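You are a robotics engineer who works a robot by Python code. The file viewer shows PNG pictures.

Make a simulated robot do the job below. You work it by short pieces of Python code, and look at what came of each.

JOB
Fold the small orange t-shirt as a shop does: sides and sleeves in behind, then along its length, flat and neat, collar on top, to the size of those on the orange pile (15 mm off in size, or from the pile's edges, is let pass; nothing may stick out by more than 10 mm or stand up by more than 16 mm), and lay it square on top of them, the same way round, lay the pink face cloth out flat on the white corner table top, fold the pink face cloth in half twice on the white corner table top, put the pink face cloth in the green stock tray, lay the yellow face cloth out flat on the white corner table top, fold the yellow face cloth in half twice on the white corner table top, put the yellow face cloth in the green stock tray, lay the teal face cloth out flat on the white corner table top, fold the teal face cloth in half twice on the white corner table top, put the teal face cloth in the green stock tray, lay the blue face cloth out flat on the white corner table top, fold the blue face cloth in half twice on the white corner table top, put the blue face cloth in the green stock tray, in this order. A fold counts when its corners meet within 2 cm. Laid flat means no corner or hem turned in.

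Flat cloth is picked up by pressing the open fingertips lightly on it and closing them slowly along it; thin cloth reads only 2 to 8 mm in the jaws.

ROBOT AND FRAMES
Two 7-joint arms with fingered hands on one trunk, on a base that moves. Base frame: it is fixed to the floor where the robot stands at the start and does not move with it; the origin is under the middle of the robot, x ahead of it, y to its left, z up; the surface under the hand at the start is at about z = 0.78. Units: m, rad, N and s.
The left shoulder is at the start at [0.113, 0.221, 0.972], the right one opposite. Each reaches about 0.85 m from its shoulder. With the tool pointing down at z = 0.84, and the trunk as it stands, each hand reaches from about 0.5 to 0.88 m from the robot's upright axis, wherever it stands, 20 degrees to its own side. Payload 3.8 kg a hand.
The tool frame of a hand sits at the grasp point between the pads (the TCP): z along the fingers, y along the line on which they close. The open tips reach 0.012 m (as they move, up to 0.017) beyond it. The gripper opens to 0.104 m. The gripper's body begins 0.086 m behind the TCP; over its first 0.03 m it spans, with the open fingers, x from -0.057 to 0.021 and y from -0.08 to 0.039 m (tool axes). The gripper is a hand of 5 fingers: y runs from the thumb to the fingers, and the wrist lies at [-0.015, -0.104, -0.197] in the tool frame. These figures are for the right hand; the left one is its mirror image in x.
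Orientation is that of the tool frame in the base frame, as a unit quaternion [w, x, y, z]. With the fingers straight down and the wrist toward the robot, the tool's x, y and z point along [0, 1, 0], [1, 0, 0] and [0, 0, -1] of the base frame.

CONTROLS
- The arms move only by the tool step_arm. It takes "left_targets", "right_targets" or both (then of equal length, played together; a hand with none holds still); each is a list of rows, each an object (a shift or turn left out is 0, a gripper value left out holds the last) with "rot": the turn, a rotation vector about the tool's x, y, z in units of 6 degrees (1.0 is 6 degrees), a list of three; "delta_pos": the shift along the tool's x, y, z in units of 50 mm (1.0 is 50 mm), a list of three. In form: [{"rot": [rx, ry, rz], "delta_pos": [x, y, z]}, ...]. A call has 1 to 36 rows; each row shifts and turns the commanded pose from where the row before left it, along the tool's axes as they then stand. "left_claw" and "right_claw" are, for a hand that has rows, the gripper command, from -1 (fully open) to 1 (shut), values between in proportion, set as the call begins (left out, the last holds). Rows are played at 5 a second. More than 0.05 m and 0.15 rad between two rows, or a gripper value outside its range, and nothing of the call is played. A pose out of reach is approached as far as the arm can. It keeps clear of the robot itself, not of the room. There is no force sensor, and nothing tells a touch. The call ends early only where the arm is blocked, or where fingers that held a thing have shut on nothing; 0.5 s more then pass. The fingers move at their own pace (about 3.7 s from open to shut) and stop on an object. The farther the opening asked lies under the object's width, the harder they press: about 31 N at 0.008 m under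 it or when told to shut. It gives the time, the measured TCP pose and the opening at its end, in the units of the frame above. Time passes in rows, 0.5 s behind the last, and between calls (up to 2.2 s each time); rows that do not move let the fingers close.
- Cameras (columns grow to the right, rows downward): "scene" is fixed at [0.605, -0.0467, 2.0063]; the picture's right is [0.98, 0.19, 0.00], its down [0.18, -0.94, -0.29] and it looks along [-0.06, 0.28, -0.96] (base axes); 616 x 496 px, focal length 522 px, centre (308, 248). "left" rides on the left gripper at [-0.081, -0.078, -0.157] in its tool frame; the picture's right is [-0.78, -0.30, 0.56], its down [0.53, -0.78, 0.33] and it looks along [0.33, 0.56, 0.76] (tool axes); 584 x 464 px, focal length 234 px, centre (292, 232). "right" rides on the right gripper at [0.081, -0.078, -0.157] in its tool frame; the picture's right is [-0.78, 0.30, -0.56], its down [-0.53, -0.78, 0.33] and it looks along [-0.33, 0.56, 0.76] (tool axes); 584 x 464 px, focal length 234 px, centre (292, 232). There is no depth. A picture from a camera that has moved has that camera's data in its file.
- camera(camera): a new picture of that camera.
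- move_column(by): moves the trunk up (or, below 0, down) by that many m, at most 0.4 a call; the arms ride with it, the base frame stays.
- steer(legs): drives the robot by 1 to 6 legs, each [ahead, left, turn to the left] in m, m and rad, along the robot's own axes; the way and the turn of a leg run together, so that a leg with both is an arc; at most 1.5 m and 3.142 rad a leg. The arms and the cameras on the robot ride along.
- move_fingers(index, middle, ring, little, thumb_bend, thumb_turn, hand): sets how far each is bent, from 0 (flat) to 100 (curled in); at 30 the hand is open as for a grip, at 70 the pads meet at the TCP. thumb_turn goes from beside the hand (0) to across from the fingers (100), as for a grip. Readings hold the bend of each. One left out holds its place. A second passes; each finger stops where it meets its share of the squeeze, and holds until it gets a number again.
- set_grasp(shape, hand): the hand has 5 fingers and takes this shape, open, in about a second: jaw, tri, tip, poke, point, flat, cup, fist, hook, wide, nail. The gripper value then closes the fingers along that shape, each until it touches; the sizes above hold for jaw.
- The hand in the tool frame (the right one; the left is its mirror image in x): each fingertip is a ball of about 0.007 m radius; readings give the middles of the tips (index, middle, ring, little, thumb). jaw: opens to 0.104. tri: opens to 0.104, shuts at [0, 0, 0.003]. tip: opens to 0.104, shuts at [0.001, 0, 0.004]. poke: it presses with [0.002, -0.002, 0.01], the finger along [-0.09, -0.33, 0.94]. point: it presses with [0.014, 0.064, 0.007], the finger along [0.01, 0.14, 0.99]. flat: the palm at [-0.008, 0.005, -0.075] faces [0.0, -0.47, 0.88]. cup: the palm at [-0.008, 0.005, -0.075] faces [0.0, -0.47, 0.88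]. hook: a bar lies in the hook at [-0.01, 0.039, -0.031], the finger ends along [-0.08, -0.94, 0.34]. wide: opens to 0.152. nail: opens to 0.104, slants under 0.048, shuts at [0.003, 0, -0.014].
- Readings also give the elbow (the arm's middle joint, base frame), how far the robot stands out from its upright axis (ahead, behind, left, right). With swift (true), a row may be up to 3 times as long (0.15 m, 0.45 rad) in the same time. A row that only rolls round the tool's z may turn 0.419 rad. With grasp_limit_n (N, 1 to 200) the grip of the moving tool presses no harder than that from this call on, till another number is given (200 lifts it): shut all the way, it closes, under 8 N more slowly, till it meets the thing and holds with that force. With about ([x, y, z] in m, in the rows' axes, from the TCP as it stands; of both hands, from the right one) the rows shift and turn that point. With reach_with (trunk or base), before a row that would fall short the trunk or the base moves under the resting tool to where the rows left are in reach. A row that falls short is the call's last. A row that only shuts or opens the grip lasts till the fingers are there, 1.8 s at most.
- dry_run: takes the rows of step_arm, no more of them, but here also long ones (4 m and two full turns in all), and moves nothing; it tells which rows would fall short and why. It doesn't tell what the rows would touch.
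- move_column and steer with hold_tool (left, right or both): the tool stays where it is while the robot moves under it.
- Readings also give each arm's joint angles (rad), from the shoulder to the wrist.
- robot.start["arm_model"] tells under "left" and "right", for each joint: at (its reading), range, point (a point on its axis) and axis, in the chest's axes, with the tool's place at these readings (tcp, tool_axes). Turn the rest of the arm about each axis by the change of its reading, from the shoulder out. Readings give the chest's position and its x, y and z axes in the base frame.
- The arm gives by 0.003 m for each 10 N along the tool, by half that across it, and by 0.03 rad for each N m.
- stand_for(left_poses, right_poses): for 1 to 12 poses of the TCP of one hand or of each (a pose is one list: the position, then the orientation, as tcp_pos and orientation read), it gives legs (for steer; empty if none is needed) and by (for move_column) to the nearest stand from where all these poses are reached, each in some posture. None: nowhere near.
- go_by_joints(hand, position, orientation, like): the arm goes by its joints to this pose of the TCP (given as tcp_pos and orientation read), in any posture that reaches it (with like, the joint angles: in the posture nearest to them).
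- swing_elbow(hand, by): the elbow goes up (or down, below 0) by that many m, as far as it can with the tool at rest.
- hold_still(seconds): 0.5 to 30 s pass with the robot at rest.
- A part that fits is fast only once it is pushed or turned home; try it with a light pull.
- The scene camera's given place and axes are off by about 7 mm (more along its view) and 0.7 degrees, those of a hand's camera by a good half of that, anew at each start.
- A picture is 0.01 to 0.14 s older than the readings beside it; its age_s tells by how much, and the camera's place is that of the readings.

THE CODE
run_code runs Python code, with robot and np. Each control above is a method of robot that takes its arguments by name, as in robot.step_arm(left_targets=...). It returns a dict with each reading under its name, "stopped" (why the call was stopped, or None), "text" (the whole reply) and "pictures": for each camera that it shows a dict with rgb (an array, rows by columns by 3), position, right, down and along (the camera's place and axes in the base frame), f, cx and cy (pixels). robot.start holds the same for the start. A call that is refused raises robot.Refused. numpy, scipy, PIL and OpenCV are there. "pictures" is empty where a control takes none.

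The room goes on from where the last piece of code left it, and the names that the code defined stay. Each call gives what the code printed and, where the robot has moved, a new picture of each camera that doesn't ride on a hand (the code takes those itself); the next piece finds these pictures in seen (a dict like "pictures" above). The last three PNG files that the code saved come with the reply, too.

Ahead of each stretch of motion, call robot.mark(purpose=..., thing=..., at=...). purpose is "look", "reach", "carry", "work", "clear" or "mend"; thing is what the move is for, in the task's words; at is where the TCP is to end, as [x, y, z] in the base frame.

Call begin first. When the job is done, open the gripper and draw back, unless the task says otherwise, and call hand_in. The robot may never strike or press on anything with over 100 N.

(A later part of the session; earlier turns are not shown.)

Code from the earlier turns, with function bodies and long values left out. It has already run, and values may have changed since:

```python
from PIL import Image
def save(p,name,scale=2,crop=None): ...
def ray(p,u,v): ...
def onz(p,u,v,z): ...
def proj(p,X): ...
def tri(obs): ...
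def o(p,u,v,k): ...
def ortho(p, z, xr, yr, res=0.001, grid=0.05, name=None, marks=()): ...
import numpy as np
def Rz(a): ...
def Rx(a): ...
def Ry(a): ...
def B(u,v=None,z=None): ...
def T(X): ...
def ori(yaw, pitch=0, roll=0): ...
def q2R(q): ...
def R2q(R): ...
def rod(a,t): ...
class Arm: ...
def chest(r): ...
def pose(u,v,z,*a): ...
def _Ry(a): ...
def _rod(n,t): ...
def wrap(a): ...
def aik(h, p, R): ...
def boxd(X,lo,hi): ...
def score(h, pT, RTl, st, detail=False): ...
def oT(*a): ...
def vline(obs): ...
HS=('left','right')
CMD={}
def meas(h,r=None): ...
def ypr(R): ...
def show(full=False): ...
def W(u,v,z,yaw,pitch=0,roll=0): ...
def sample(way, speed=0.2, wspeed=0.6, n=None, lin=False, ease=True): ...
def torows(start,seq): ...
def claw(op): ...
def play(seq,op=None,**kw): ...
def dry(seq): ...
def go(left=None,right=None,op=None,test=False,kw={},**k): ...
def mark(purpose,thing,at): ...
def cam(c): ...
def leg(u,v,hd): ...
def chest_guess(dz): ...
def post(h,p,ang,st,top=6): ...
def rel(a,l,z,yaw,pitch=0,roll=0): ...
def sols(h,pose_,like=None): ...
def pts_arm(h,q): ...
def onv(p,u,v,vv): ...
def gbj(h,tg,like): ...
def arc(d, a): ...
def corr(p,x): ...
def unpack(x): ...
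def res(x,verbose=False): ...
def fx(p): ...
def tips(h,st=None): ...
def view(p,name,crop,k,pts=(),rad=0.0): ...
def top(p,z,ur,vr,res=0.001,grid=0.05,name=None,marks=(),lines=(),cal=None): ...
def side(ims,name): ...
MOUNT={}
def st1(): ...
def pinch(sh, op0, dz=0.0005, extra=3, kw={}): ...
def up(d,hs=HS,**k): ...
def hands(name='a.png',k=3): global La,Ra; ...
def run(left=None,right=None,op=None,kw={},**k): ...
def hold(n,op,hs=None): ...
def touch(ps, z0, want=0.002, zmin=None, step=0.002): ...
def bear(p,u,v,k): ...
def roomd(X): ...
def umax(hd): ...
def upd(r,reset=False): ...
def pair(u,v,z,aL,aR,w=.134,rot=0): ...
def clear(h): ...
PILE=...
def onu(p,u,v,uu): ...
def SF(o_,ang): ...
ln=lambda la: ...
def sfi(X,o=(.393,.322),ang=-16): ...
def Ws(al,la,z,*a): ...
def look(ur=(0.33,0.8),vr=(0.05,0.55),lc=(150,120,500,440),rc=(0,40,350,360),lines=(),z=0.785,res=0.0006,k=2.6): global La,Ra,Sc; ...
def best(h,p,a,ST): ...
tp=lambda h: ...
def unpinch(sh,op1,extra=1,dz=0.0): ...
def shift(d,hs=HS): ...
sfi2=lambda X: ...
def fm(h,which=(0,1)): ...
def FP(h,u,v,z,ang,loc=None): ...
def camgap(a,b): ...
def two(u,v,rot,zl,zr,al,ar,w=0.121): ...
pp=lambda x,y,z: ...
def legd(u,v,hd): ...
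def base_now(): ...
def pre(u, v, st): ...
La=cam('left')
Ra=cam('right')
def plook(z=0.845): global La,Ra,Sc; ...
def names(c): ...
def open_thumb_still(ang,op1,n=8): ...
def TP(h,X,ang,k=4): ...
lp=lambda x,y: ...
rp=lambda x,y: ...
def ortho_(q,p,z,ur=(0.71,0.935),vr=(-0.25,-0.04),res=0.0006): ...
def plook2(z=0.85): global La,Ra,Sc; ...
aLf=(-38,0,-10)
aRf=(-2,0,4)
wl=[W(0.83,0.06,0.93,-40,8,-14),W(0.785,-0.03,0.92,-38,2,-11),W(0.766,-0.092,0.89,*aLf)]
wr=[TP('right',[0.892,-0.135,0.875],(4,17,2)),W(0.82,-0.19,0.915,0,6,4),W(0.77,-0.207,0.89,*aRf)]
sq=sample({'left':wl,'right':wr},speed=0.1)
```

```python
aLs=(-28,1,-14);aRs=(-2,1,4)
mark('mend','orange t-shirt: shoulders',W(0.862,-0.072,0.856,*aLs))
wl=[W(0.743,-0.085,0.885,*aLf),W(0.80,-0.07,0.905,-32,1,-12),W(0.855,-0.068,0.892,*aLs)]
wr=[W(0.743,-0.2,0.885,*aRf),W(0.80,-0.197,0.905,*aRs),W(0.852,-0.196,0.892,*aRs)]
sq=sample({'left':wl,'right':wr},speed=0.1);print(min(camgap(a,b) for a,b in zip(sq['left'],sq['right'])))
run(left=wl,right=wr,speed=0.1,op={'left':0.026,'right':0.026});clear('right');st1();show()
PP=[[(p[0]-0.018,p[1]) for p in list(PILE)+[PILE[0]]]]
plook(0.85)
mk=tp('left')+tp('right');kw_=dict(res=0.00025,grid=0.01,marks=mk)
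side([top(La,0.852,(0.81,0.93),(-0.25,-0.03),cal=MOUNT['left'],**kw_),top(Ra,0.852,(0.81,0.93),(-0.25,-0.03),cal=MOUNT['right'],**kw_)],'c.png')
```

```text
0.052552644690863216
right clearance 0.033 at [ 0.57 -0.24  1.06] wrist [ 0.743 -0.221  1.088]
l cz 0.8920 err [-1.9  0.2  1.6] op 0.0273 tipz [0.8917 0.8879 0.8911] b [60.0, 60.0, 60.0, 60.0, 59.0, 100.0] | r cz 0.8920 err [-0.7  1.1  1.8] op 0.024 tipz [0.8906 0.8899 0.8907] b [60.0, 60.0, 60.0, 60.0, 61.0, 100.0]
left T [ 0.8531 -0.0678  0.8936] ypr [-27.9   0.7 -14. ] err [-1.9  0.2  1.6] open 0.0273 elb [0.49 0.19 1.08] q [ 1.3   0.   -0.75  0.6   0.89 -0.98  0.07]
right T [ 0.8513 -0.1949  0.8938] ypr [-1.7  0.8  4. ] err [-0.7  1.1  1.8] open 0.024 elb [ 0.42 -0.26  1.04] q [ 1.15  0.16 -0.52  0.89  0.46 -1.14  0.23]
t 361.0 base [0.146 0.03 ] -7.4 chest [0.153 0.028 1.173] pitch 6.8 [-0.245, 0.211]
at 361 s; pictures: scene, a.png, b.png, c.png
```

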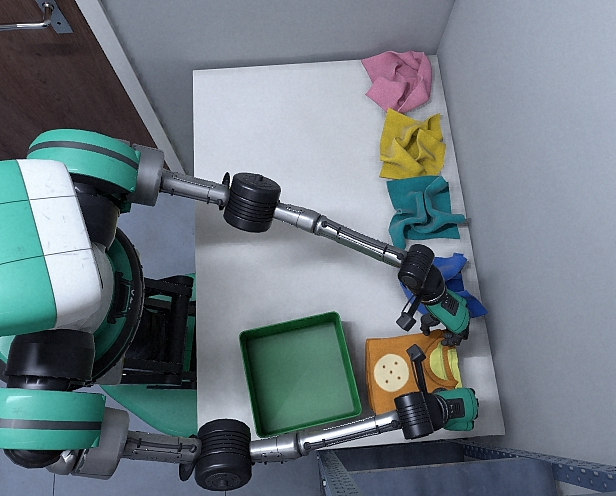

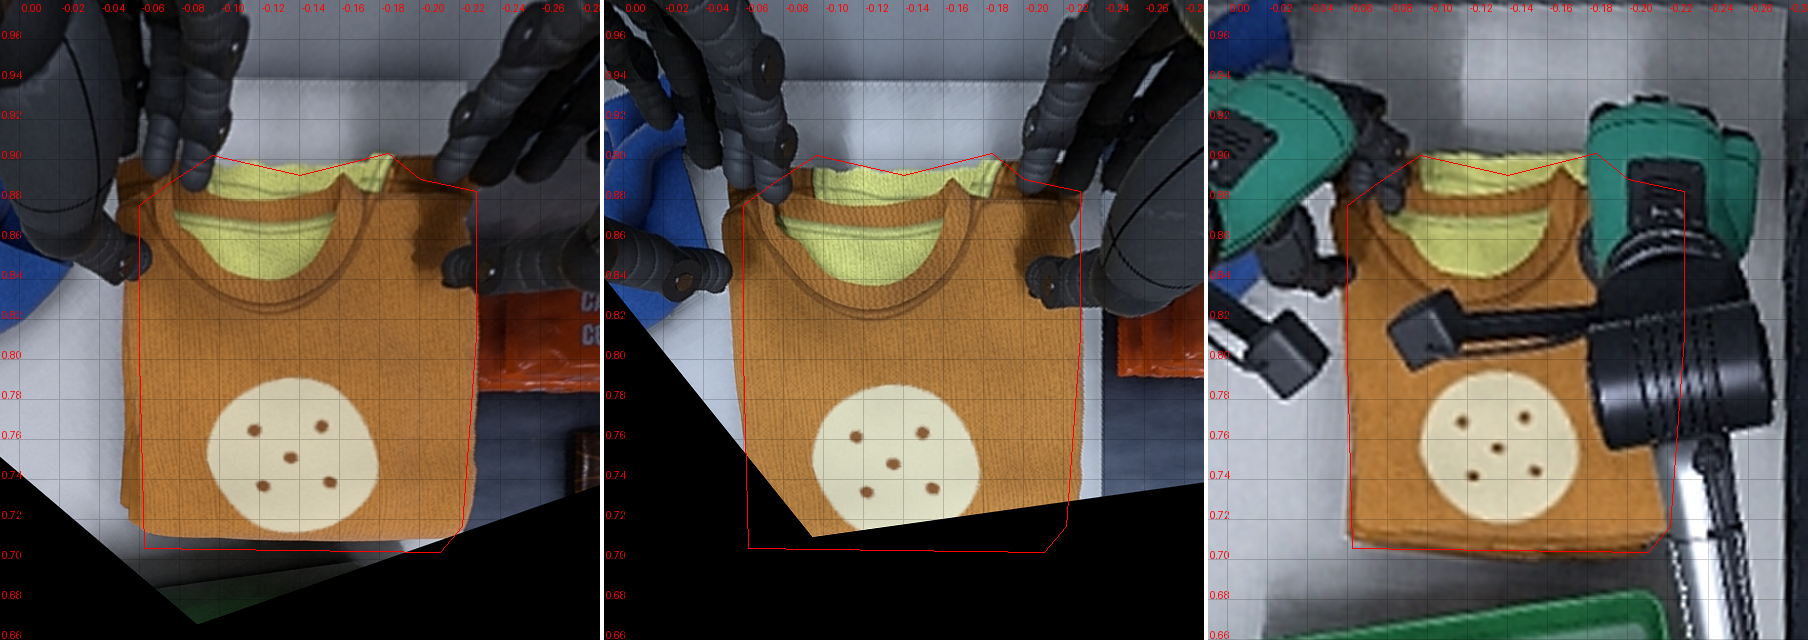

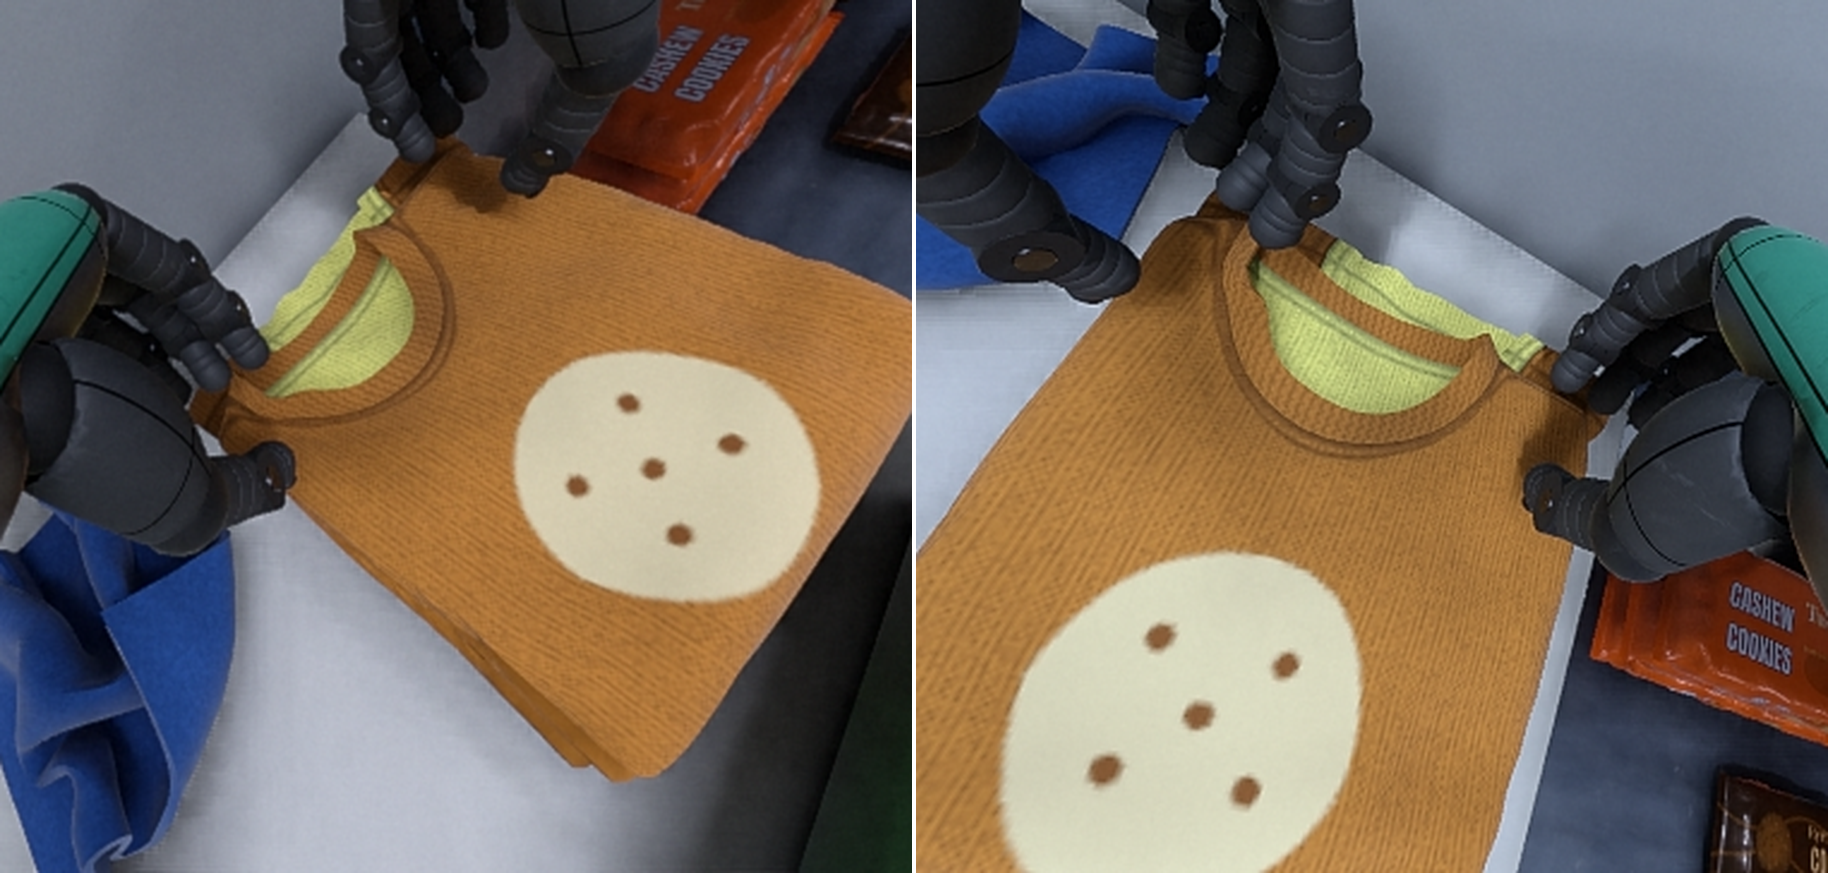

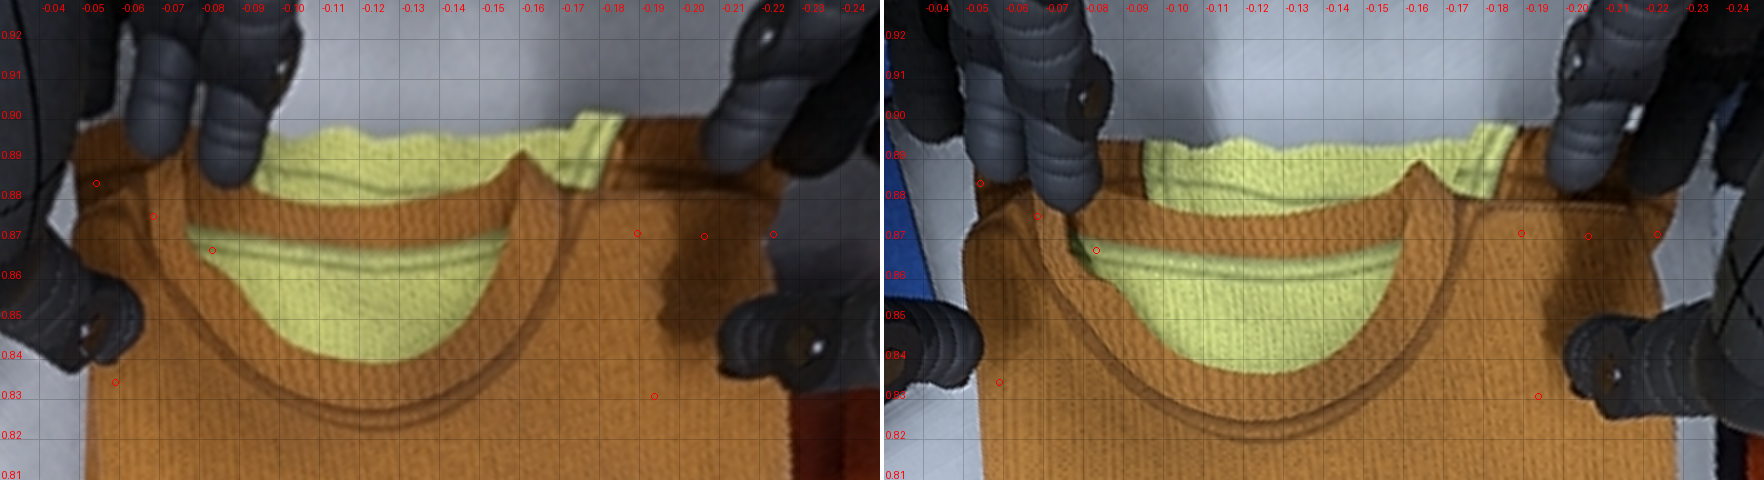

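```python
gl=(0.8605,-0.0745);gr=(0.8585,-0.192);aLs=(-26,1,-14);aRs=(-1,1.5,4)
print(camgap(W(*gl,0.86,*aLs),W(*gr,0.86,*aRs)))
run(left=[W(*gl,0.87,*aLs),W(*gl,0.859,*aLs)],right=[W(*gr,0.87,*aRs),W(*gr,0.859,*aRs)],speed=0.04);st1()
run(left=[W(*gl,0.856,*aLs)],right=[W(*gr,0.856,*aRs)],speed=0.03);st1()
for h in HS: print(T(tips(h)).round(3))
def zoom2(X,w=190,hh=130,k=4.8):
    global La,Ra
    La=cam('left');Ra=cam('right');out=[]
    for p,h in((La,'left'),(Ra,'right')):
        c=proj(corr(p,MOUNT[h]),B(np.array(X,float)));x=int(np.clip(c[0]-w/2,0,584-w));y=int(np.clip(c[1]-hh/2,0,464-hh));out.append(view(p,'b.png',(x,y,x+w,y+hh),k))
    side(out,'b.png')
zoom2((0.865,-0.135,0.855),240,190,3.8)
```

```text
0.046499021317774086
l cz 0.8590 err [-1.5 -0.4  2.3] op 0.0273 tipz [0.8595 0.8545 0.8587] b [60.0, 60.0, 60.0, 60.0, 59.0, 100.0] | r cz 0.8590 err [-0.4  1.9  1.8] op 0.024 tipz [0.8578 0.8571 0.8575] b [60.0, 60.0, 60.0, 60.0, 61.0, 100.0]
l cz 0.8560 err [-1.7  0.1  2.1] op 0.0274 tipz [0.8563 0.8511 0.8555] b [60.0, 60.0, 60.0, 60.0, 59.0, 100.0] | r cz 0.8560 err [-1.   1.6  2. ] op 0.0241 tipz [0.855  0.8543 0.8547] b [60.0, 60.0, 60.0, 60.0, 61.0, 100.0]
[[ 0.874 -0.089  0.856]
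 [ 0.882 -0.075  0.851]
 [ 0.889 -0.06   0.851]
 [ 0.899 -0.044  0.86 ]
 [ 0.84  -0.066  0.855]]
[[ 0.878 -0.185  0.855]
 [ 0.877 -0.201  0.854]
 [ 0.878 -0.219  0.857]
 [ 0.878 -0.235  0.867]
 [ 0.837 -0.189  0.855]]
at 363 s; pictures: scene, b.png
```

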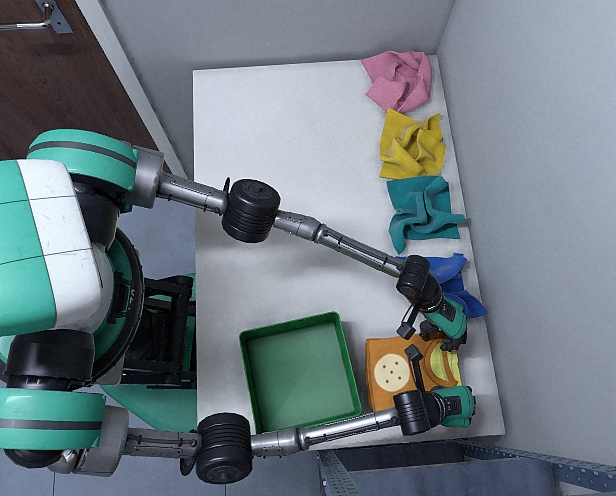

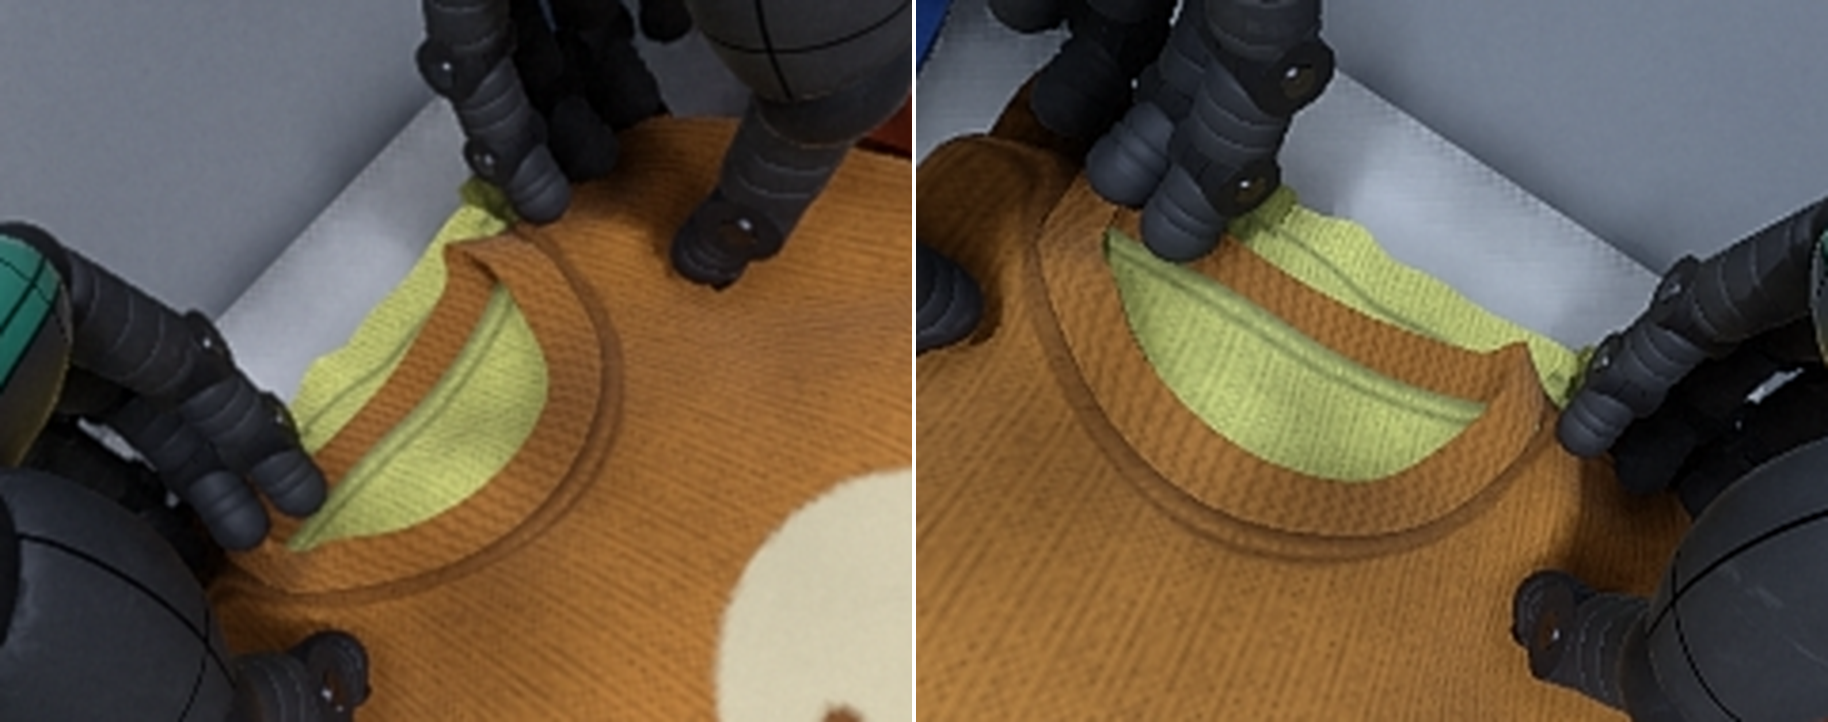

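```python
run(left=[W(*gl,0.8548,*aLs)],right=[W(*gr,0.8542,*aRs)],speed=0.03);st1()
pinch({'left':-1,'right':-1},0.026,dz=0.0,kw=dict(grasp_limit_n=8));st1()
zoom2((0.86,-0.135,0.855),240,190,3.8);Image.open('b.png').save('a.png')
run(**shift([[0.004,0,0.014]]),speed=0.03);st1();print(camgap(CMD['left'],CMD['right']))
zoom2((0.865,-0.135,0.86),240,190,3.8)
Sc=cam('scene');top(Sc,0.85,(0.68,0.96),(-0.27,-0.01),res=0.0004,grid=0.02,lines=PP,name='c.png')
```

```text
l cz 0.8548 err [-1.6  0.4  2.9] op 0.0238 tipz [0.8559 0.8507 0.8551] b [60.0, 60.0, 60.0, 60.0, 61.0, 100.0] | r cz 0.8542 err [-0.6  1.5  2.8] op 0.0256 tipz [0.854  0.8533 0.8537] b [60.0, 60.0, 60.0, 60.0, 60.0, 100.0]
l cz 0.8548 err [-2.3 -0.2  2.7] op 0.0 tipz [0.8543 0.8505 0.8536] b [67.0, 70.0, 72.0, 72.0, 70.0, 100.0] | r cz 0.8542 err [-0.6  1.6  2.7] op 0.0 tipz [0.8522 0.8517 0.8525] b [68.0, 70.0, 72.0, 72.0, 70.0, 100.0]
l cz 0.8688 err [-1.8  0.1  1.5] op 0.0 tipz [0.8688 0.8633 0.8653] b [68.0, 71.0, 72.0, 72.0, 70.0, 100.0] | r cz 0.8682 err [-0.7  1.1  1.5] op 0.0 tipz [0.8649 0.8646 0.8664] b [68.0, 70.0, 72.0, 72.0, 70.0, 100.0]
0.05107147140977386
at 367 s; pictures: scene, a.png, b.png, c.png
```

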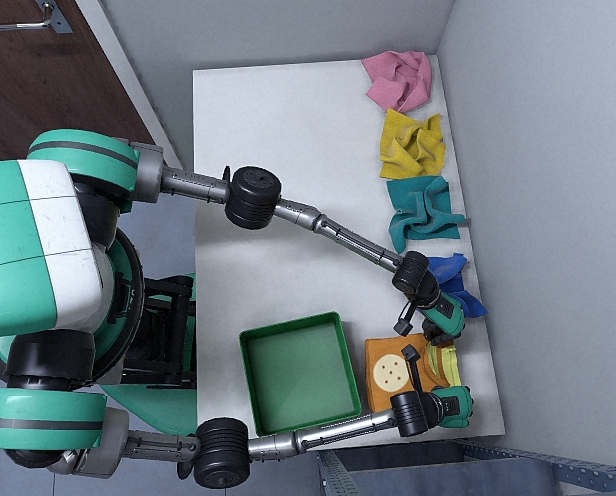

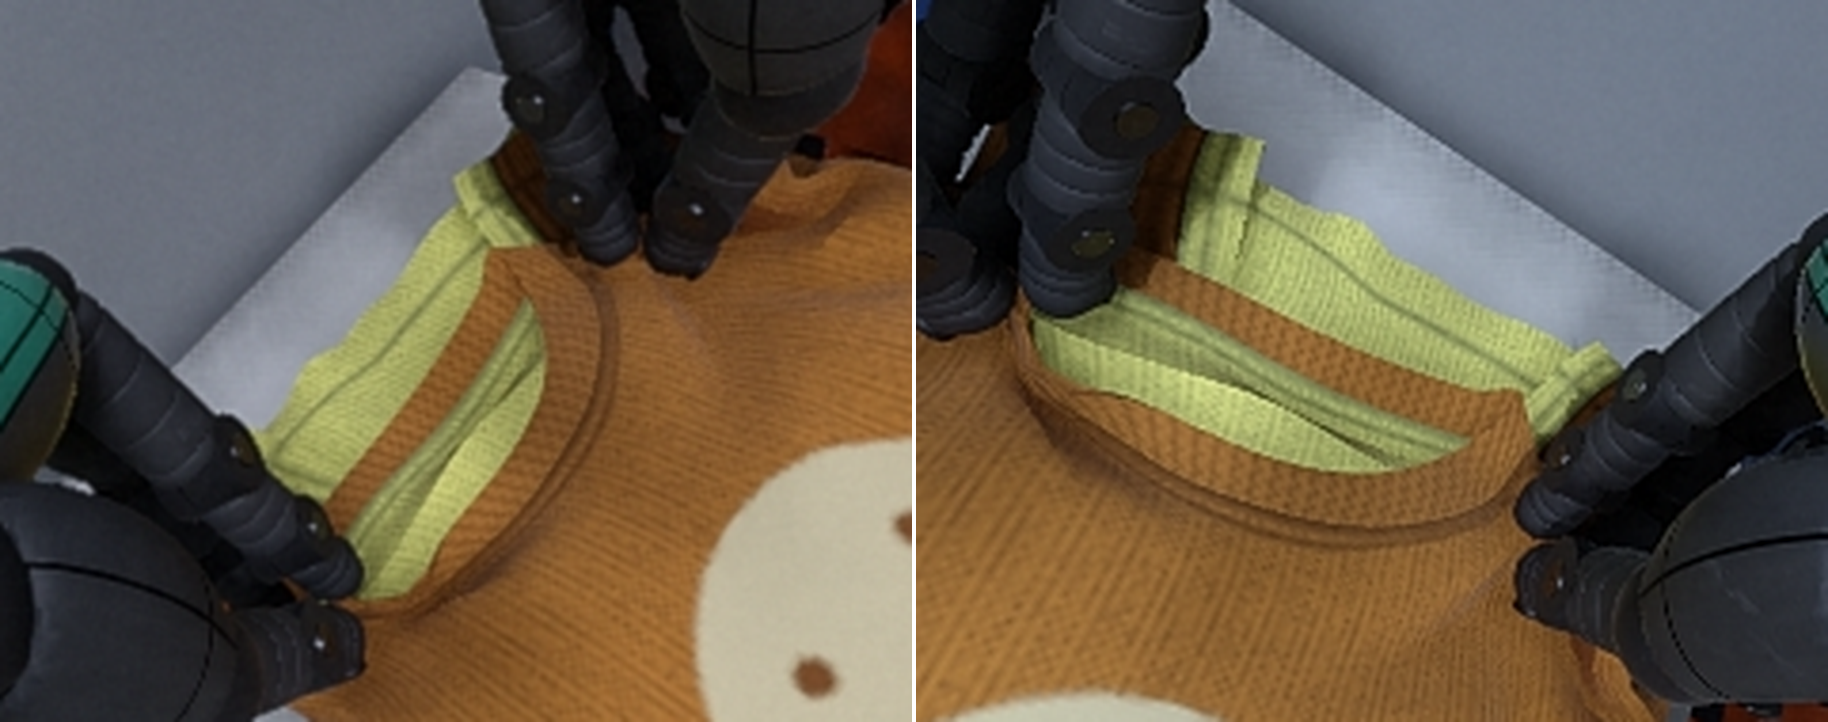

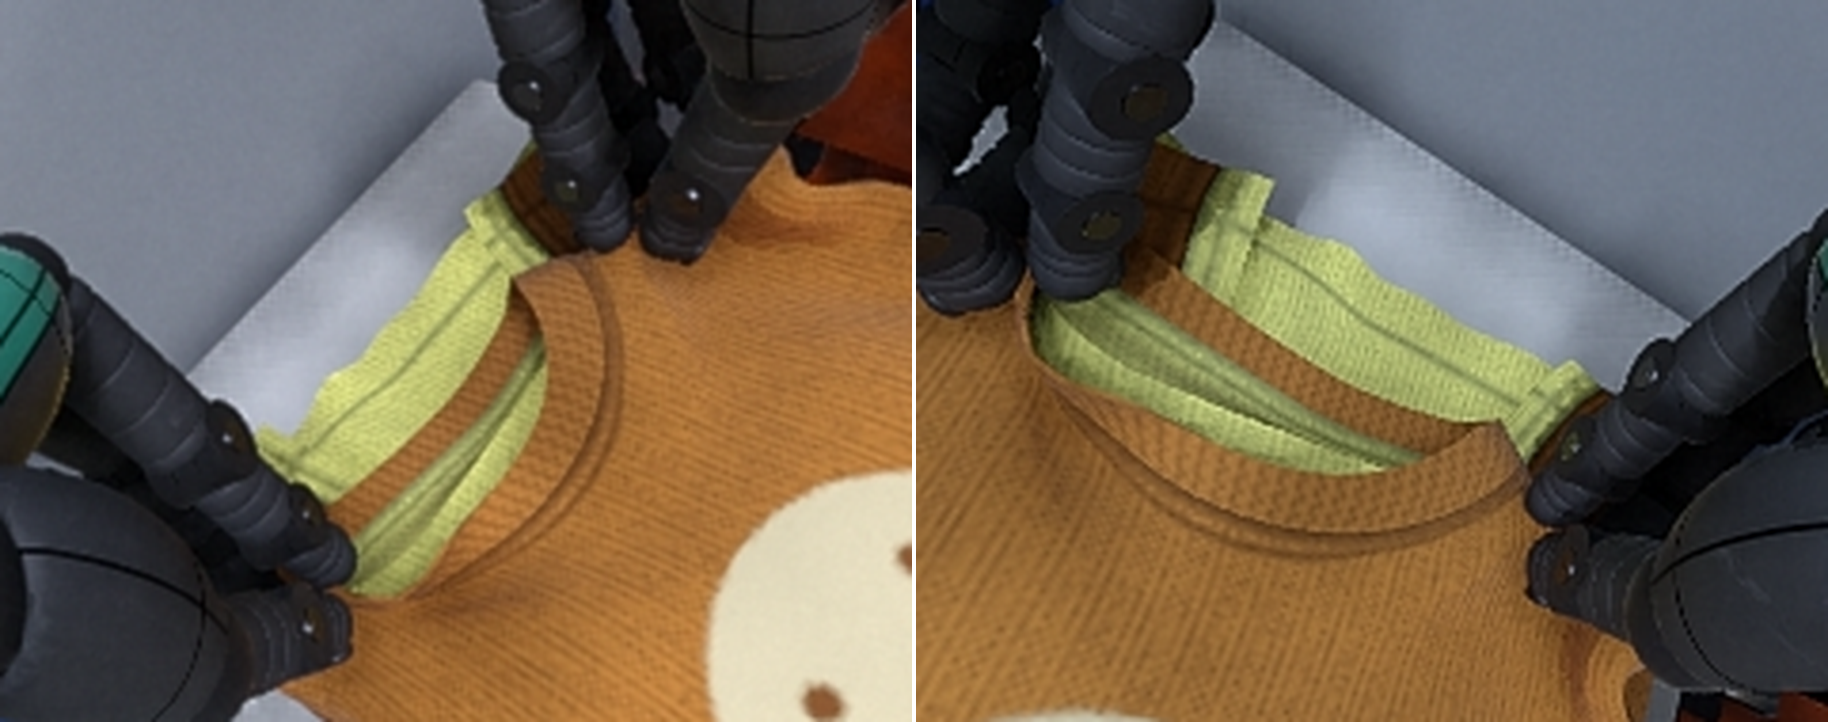

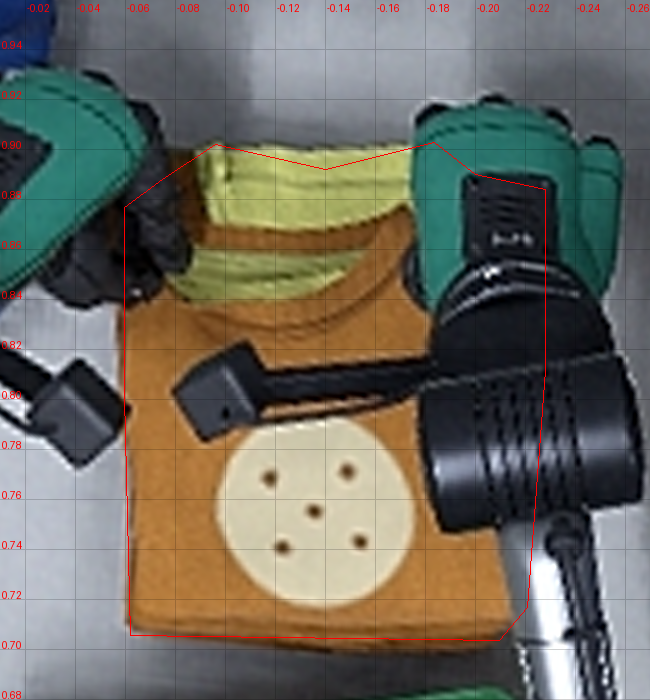

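```python
mark('mend','orange t-shirt: lay the shoulders over the hem',W(0.868,-0.07,0.856,*aLs))
run(**shift([[0.008,-0.002,0.002],[0.015,-0.004,-0.002]]),speed=0.025);st1();show()
zoom2((0.875,-0.135,0.86),240,190,3.8)
Sc=cam('scene');top(Sc,0.85,(0.68,0.96),(-0.27,-0.01),res=0.0004,grid=0.02,lines=PP,name='c.png')
```

```text
Traceback (most recent call last):
  File "code149", line 2, in <module>
    run(**shift([[0.008,-0.002,0.002],[0.015,-0.004,-0.002]]),speed=0.025);st1();show()
    ~~~^^^^^^^^^^^^^^^^^^^^^^^^^^^^^^^^^^^^^^^^^^^^^^^^^^^^^^^^^^^^^^^^^^^
  File "code29", line 6, in run
    if 'every row is in reach' not in t: raise Exception('DRY %d: '%N+t.split('fingertips')[0])
                                         ^^^^^^^^^^^^^^^^^^^^^^^^^^^^^^^^^^^^^^^^^^^^^^^^^^^^^^
Exception: DRY 4: left hand would fall short: row 4 (row 4: the arm is stretched; short by 0.003 m and 0.0 rad; the last pose is in reach with the trunk moved by -0.1 m; with reach_with the robot looks for a place from which the rows are in reach)
left
at 367 s; pictures: scene
```

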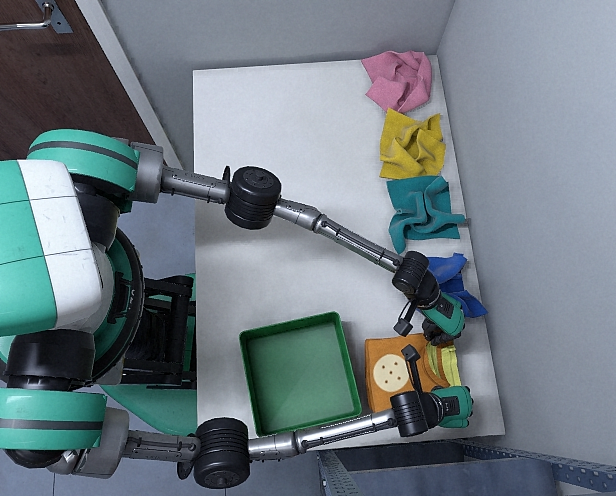

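```python
l0=T(CMD['left'][0]);r0=T(CMD['right'][0]);print(l0,r0)
aLs2=(-26,5,-15.5)
run(left=[W(l0[0]+0.008,l0[1]-0.002,0.871,-26,3,-15),W(l0[0]+0.015,l0[1]-0.004,0.866,*aLs2)],right=[W(r0[0]+0.008,r0[1]-0.002,0.870,*aRs),W(r0[0]+0.015,r0[1]-0.003,0.866,*aRs)],speed=0.025);st1();show()
zoom2((0.875,-0.135,0.86),240,190,3.8)
Sc=cam('scene');top(Sc,0.85,(0.68,0.96),(-0.27,-0.01),res=0.0004,grid=0.02,lines=PP,name='c.png')
```

```text
[ 0.85414267 -0.06950242  0.8688    ] [ 0.85100214 -0.19177829  0.8682    ]
l cz 0.8660 err [-1.9 -0.3  1.4] op 0.0 tipz [0.8664 0.8603 0.8618] b [68.0, 71.0, 72.0, 72.0, 70.0, 100.0] | r cz 0.8660 err [-0.5  1.1  1.5] op 0.0 tipz [0.8627 0.8624 0.8642] b [68.0, 70.0, 72.0, 72.0, 70.0, 100.0]
left T [ 0.8672 -0.0738  0.8674] ypr [-25.8   5.  -15.4] err [-1.9 -0.3  1.4] open 0.0 elb [0.49 0.19 1.08] q [ 1.33  0.01 -0.98  0.52  1.09 -0.77  0.11]
right T [ 0.8655 -0.1936  0.8675] ypr [-0.8  1.4  4. ] err [-0.5  1.1  1.5] open 0.0 elb [ 0.43 -0.25  1.05] q [ 1.19  0.1  -0.52  0.7   0.47 -1.01  0.16]
t 368.4 base [0.146 0.03 ] -7.4 chest [0.153 0.028 1.172] pitch 6.8 [-0.245, 0.211]
at 368 s; pictures: scene, b.png, c.png
```

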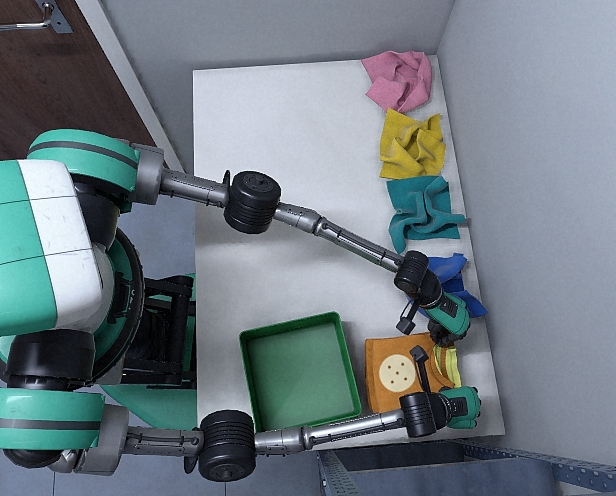

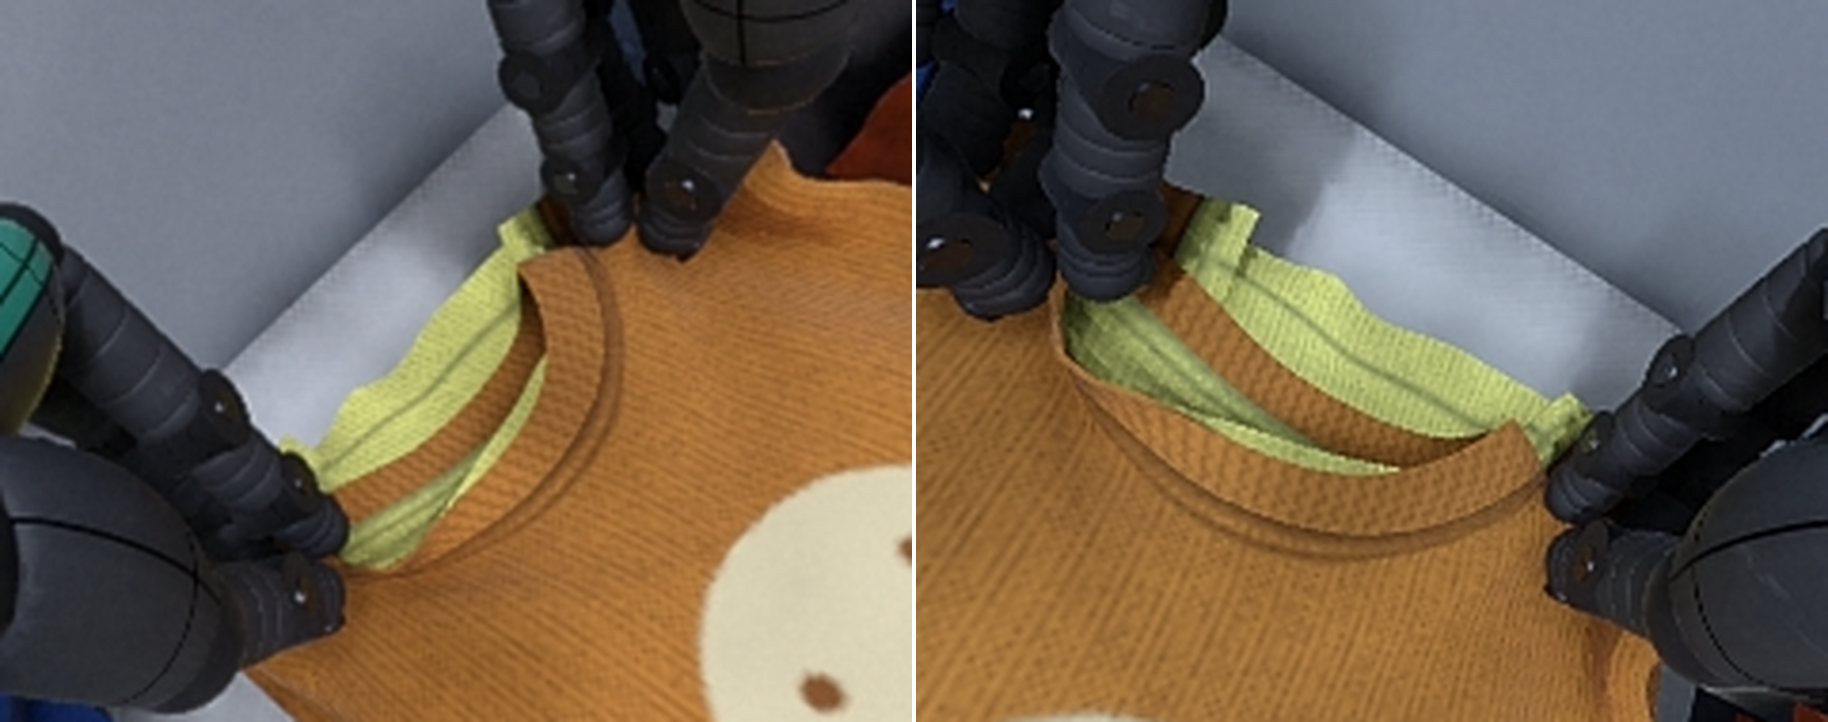

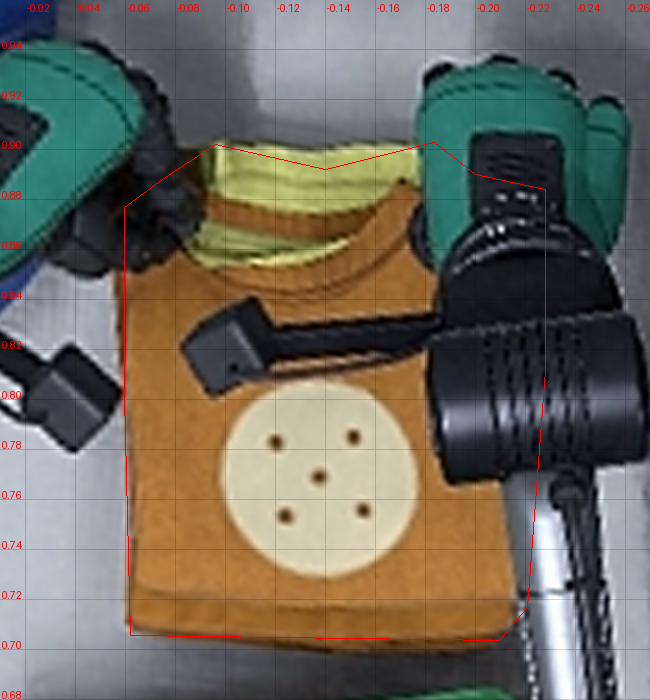

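```python
l0=T(CMD['left'][0]);r0=T(CMD['right'][0])
run(left=[W(l0[0]+0.001,l0[1],0.8545,*aLs2)],right=[W(r0[0]+0.001,r0[1],0.854,*aRs)],speed=0.025);st1()
seq={}
for h,(y_,pa,pb,r_) in {'left':(-26,5,8,-15.5),'right':(-1,1.5,2.5,4)}.items():
    p_=T(CMD[h][0]);yv=np.array([np.cos(np.radians(y_)),np.sin(np.radians(y_))]);seq[h]=[]
    for i in range(8):
        g=min(1,(i+1)/6);q_=p_[:2]+yv*0.014*g;seq[h].append(W(q_[0],q_[1],p_[2]+(0.0 if h=='left' else 0.0),y_,pa+(pb-pa)*g,r_))
t=robot.dry_run(**{h+'_targets':torows(CMD[h],seq[h]) for h in seq})['text'];print(t[:150])
if 'every row is in reach' in t:
    play(seq,{'left':0.031,'right':0.031});st1()
zoom2((0.875,-0.135,0.86),240,190,3.8)
Sc=cam('scene');top(Sc,0.85,(0.68,0.96),(-0.27,-0.01),res=0.0004,grid=0.02,lines=PP,name='c.png')
```

```text
l cz 0.8545 err [-2.2 -0.3  3.5] op 0.0 tipz [0.857  0.8515 0.8524] b [68.0, 71.0, 72.0, 72.0, 70.0, 100.0] | r cz 0.8540 err [-1.1  1.1  4.3] op 0.0 tipz [0.8536 0.8531 0.8549] b [69.0, 70.0, 72.0, 72.0, 70.0, 100.0]
every row is in reach
left fingertips at the last pose, as now bent (base frame): [[0.873, 0.151, 0.854], [0.874, 0.168, 0.849], [0.874, 0.185, 0.847]
l cz 0.8545 err [-4.  -0.3  1.4] op 0.0234 tipz [0.8565 0.853  0.8518] b [64.0, 61.0, 66.0, 66.0, 61.0, 100.0] | r cz 0.8540 err [-1.   1.5  2.1] op 0.0248 tipz [0.8537 0.8531 0.8536] b [61.0, 62.0, 65.0, 65.0, 61.0, 100.0]
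at 371 s; pictures: scene, b.png, c.png
```

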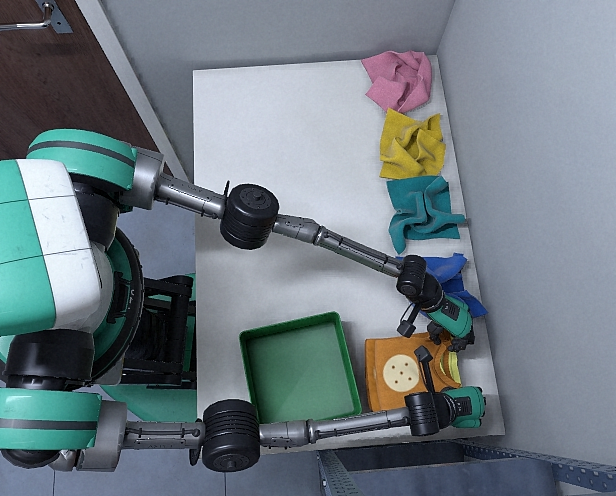

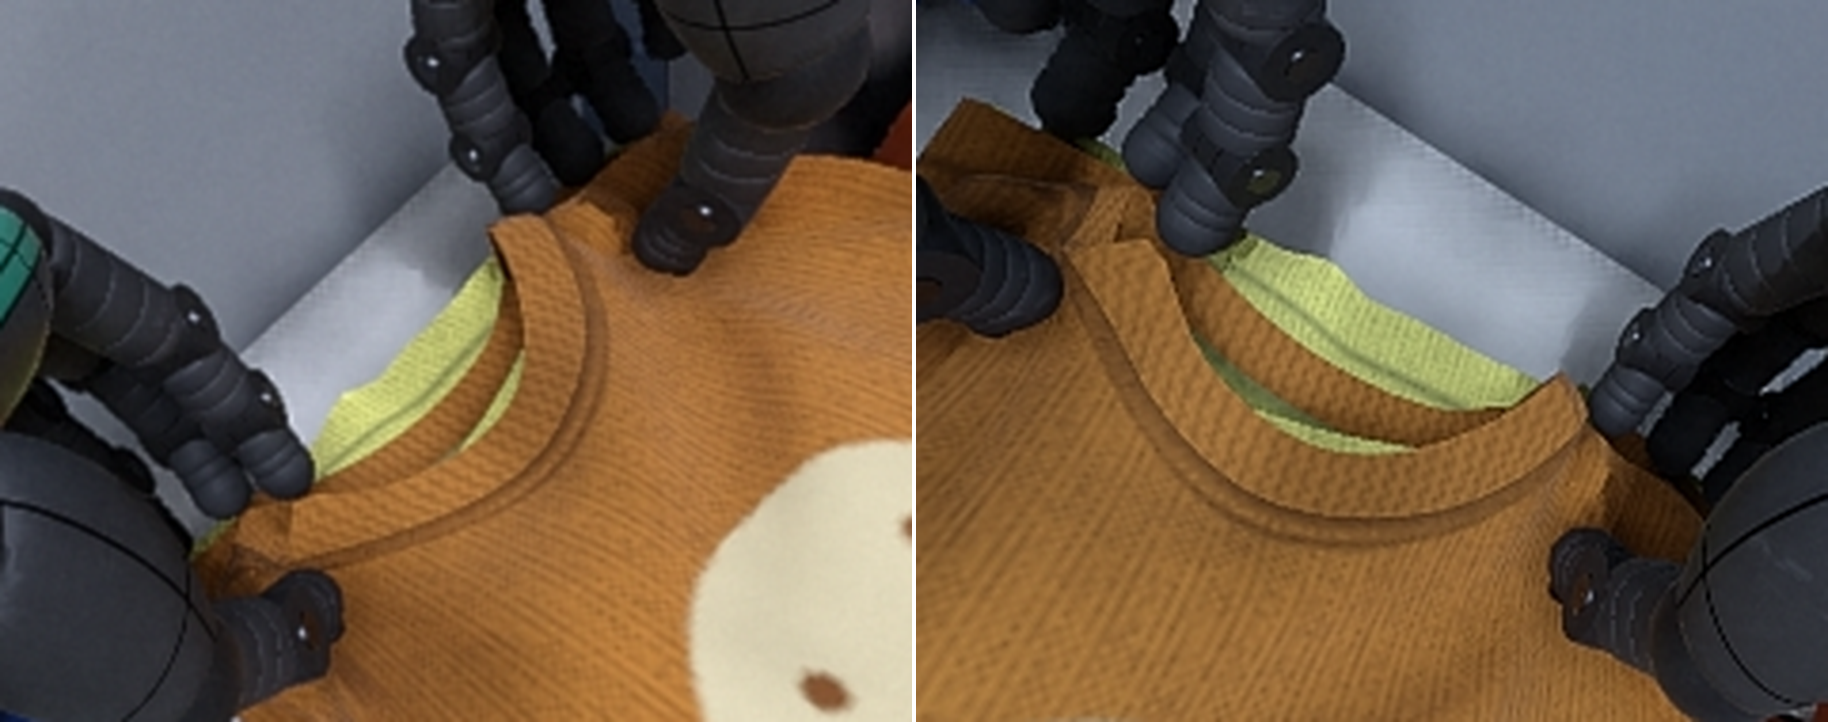

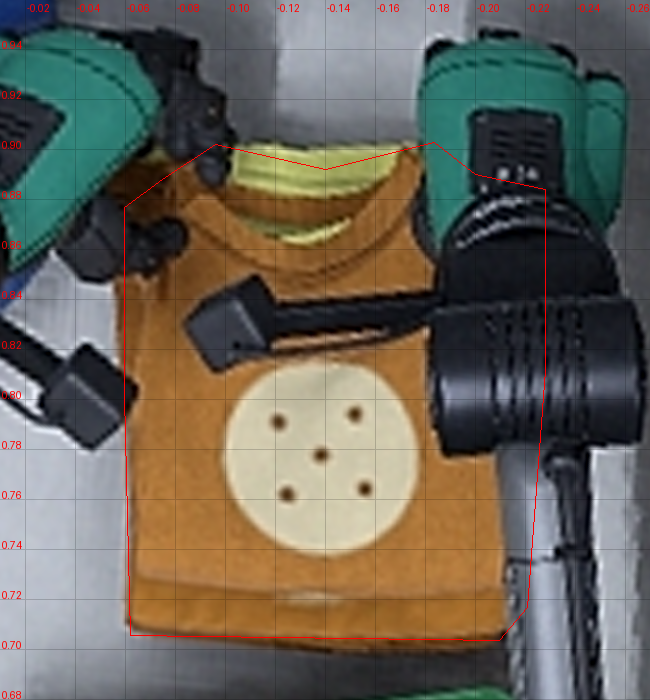

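```python
l0=T(CMD['left'][0]);r0=T(CMD['right'][0])
run(left=[W(l0[0]-0.002,l0[1],0.875,-26,8,-15.5),W(0.85,-0.045,0.905,-26,5,-14)],right=[W(r0[0]-0.002,r0[1],0.875,-1,2.5,4),W(0.85,-0.197,0.905,-1,2.5,4)],speed=0.06);st1();clear('right')
plook(0.85)
kw_=dict(res=0.00025,grid=0.01)
side([top(La,0.852,(0.81,0.93),(-0.25,-0.03),cal=MOUNT['left'],**kw_),top(Ra,0.852,(0.81,0.93),(-0.25,-0.03),cal=MOUNT['right'],**kw_)],'c.png')
```

```text
l cz 0.9050 err [-1.6 -0.1  0.3] op 0.0307 tipz [0.9048 0.9006 0.9007] b [58.0, 59.0, 58.0, 58.0, 58.0, 100.0] | r cz 0.9050 err [-0.7  1.7  1.3] op 0.0304 tipz [0.9036 0.9028 0.9023] b [58.0, 58.0, 59.0, 58.0, 58.0, 100.0]
right clearance 0.032 at [ 0.59 -0.24  1.07] wrist [ 0.735 -0.221  1.097]
at 374 s; pictures: scene, a.png, b.png, c.png
```

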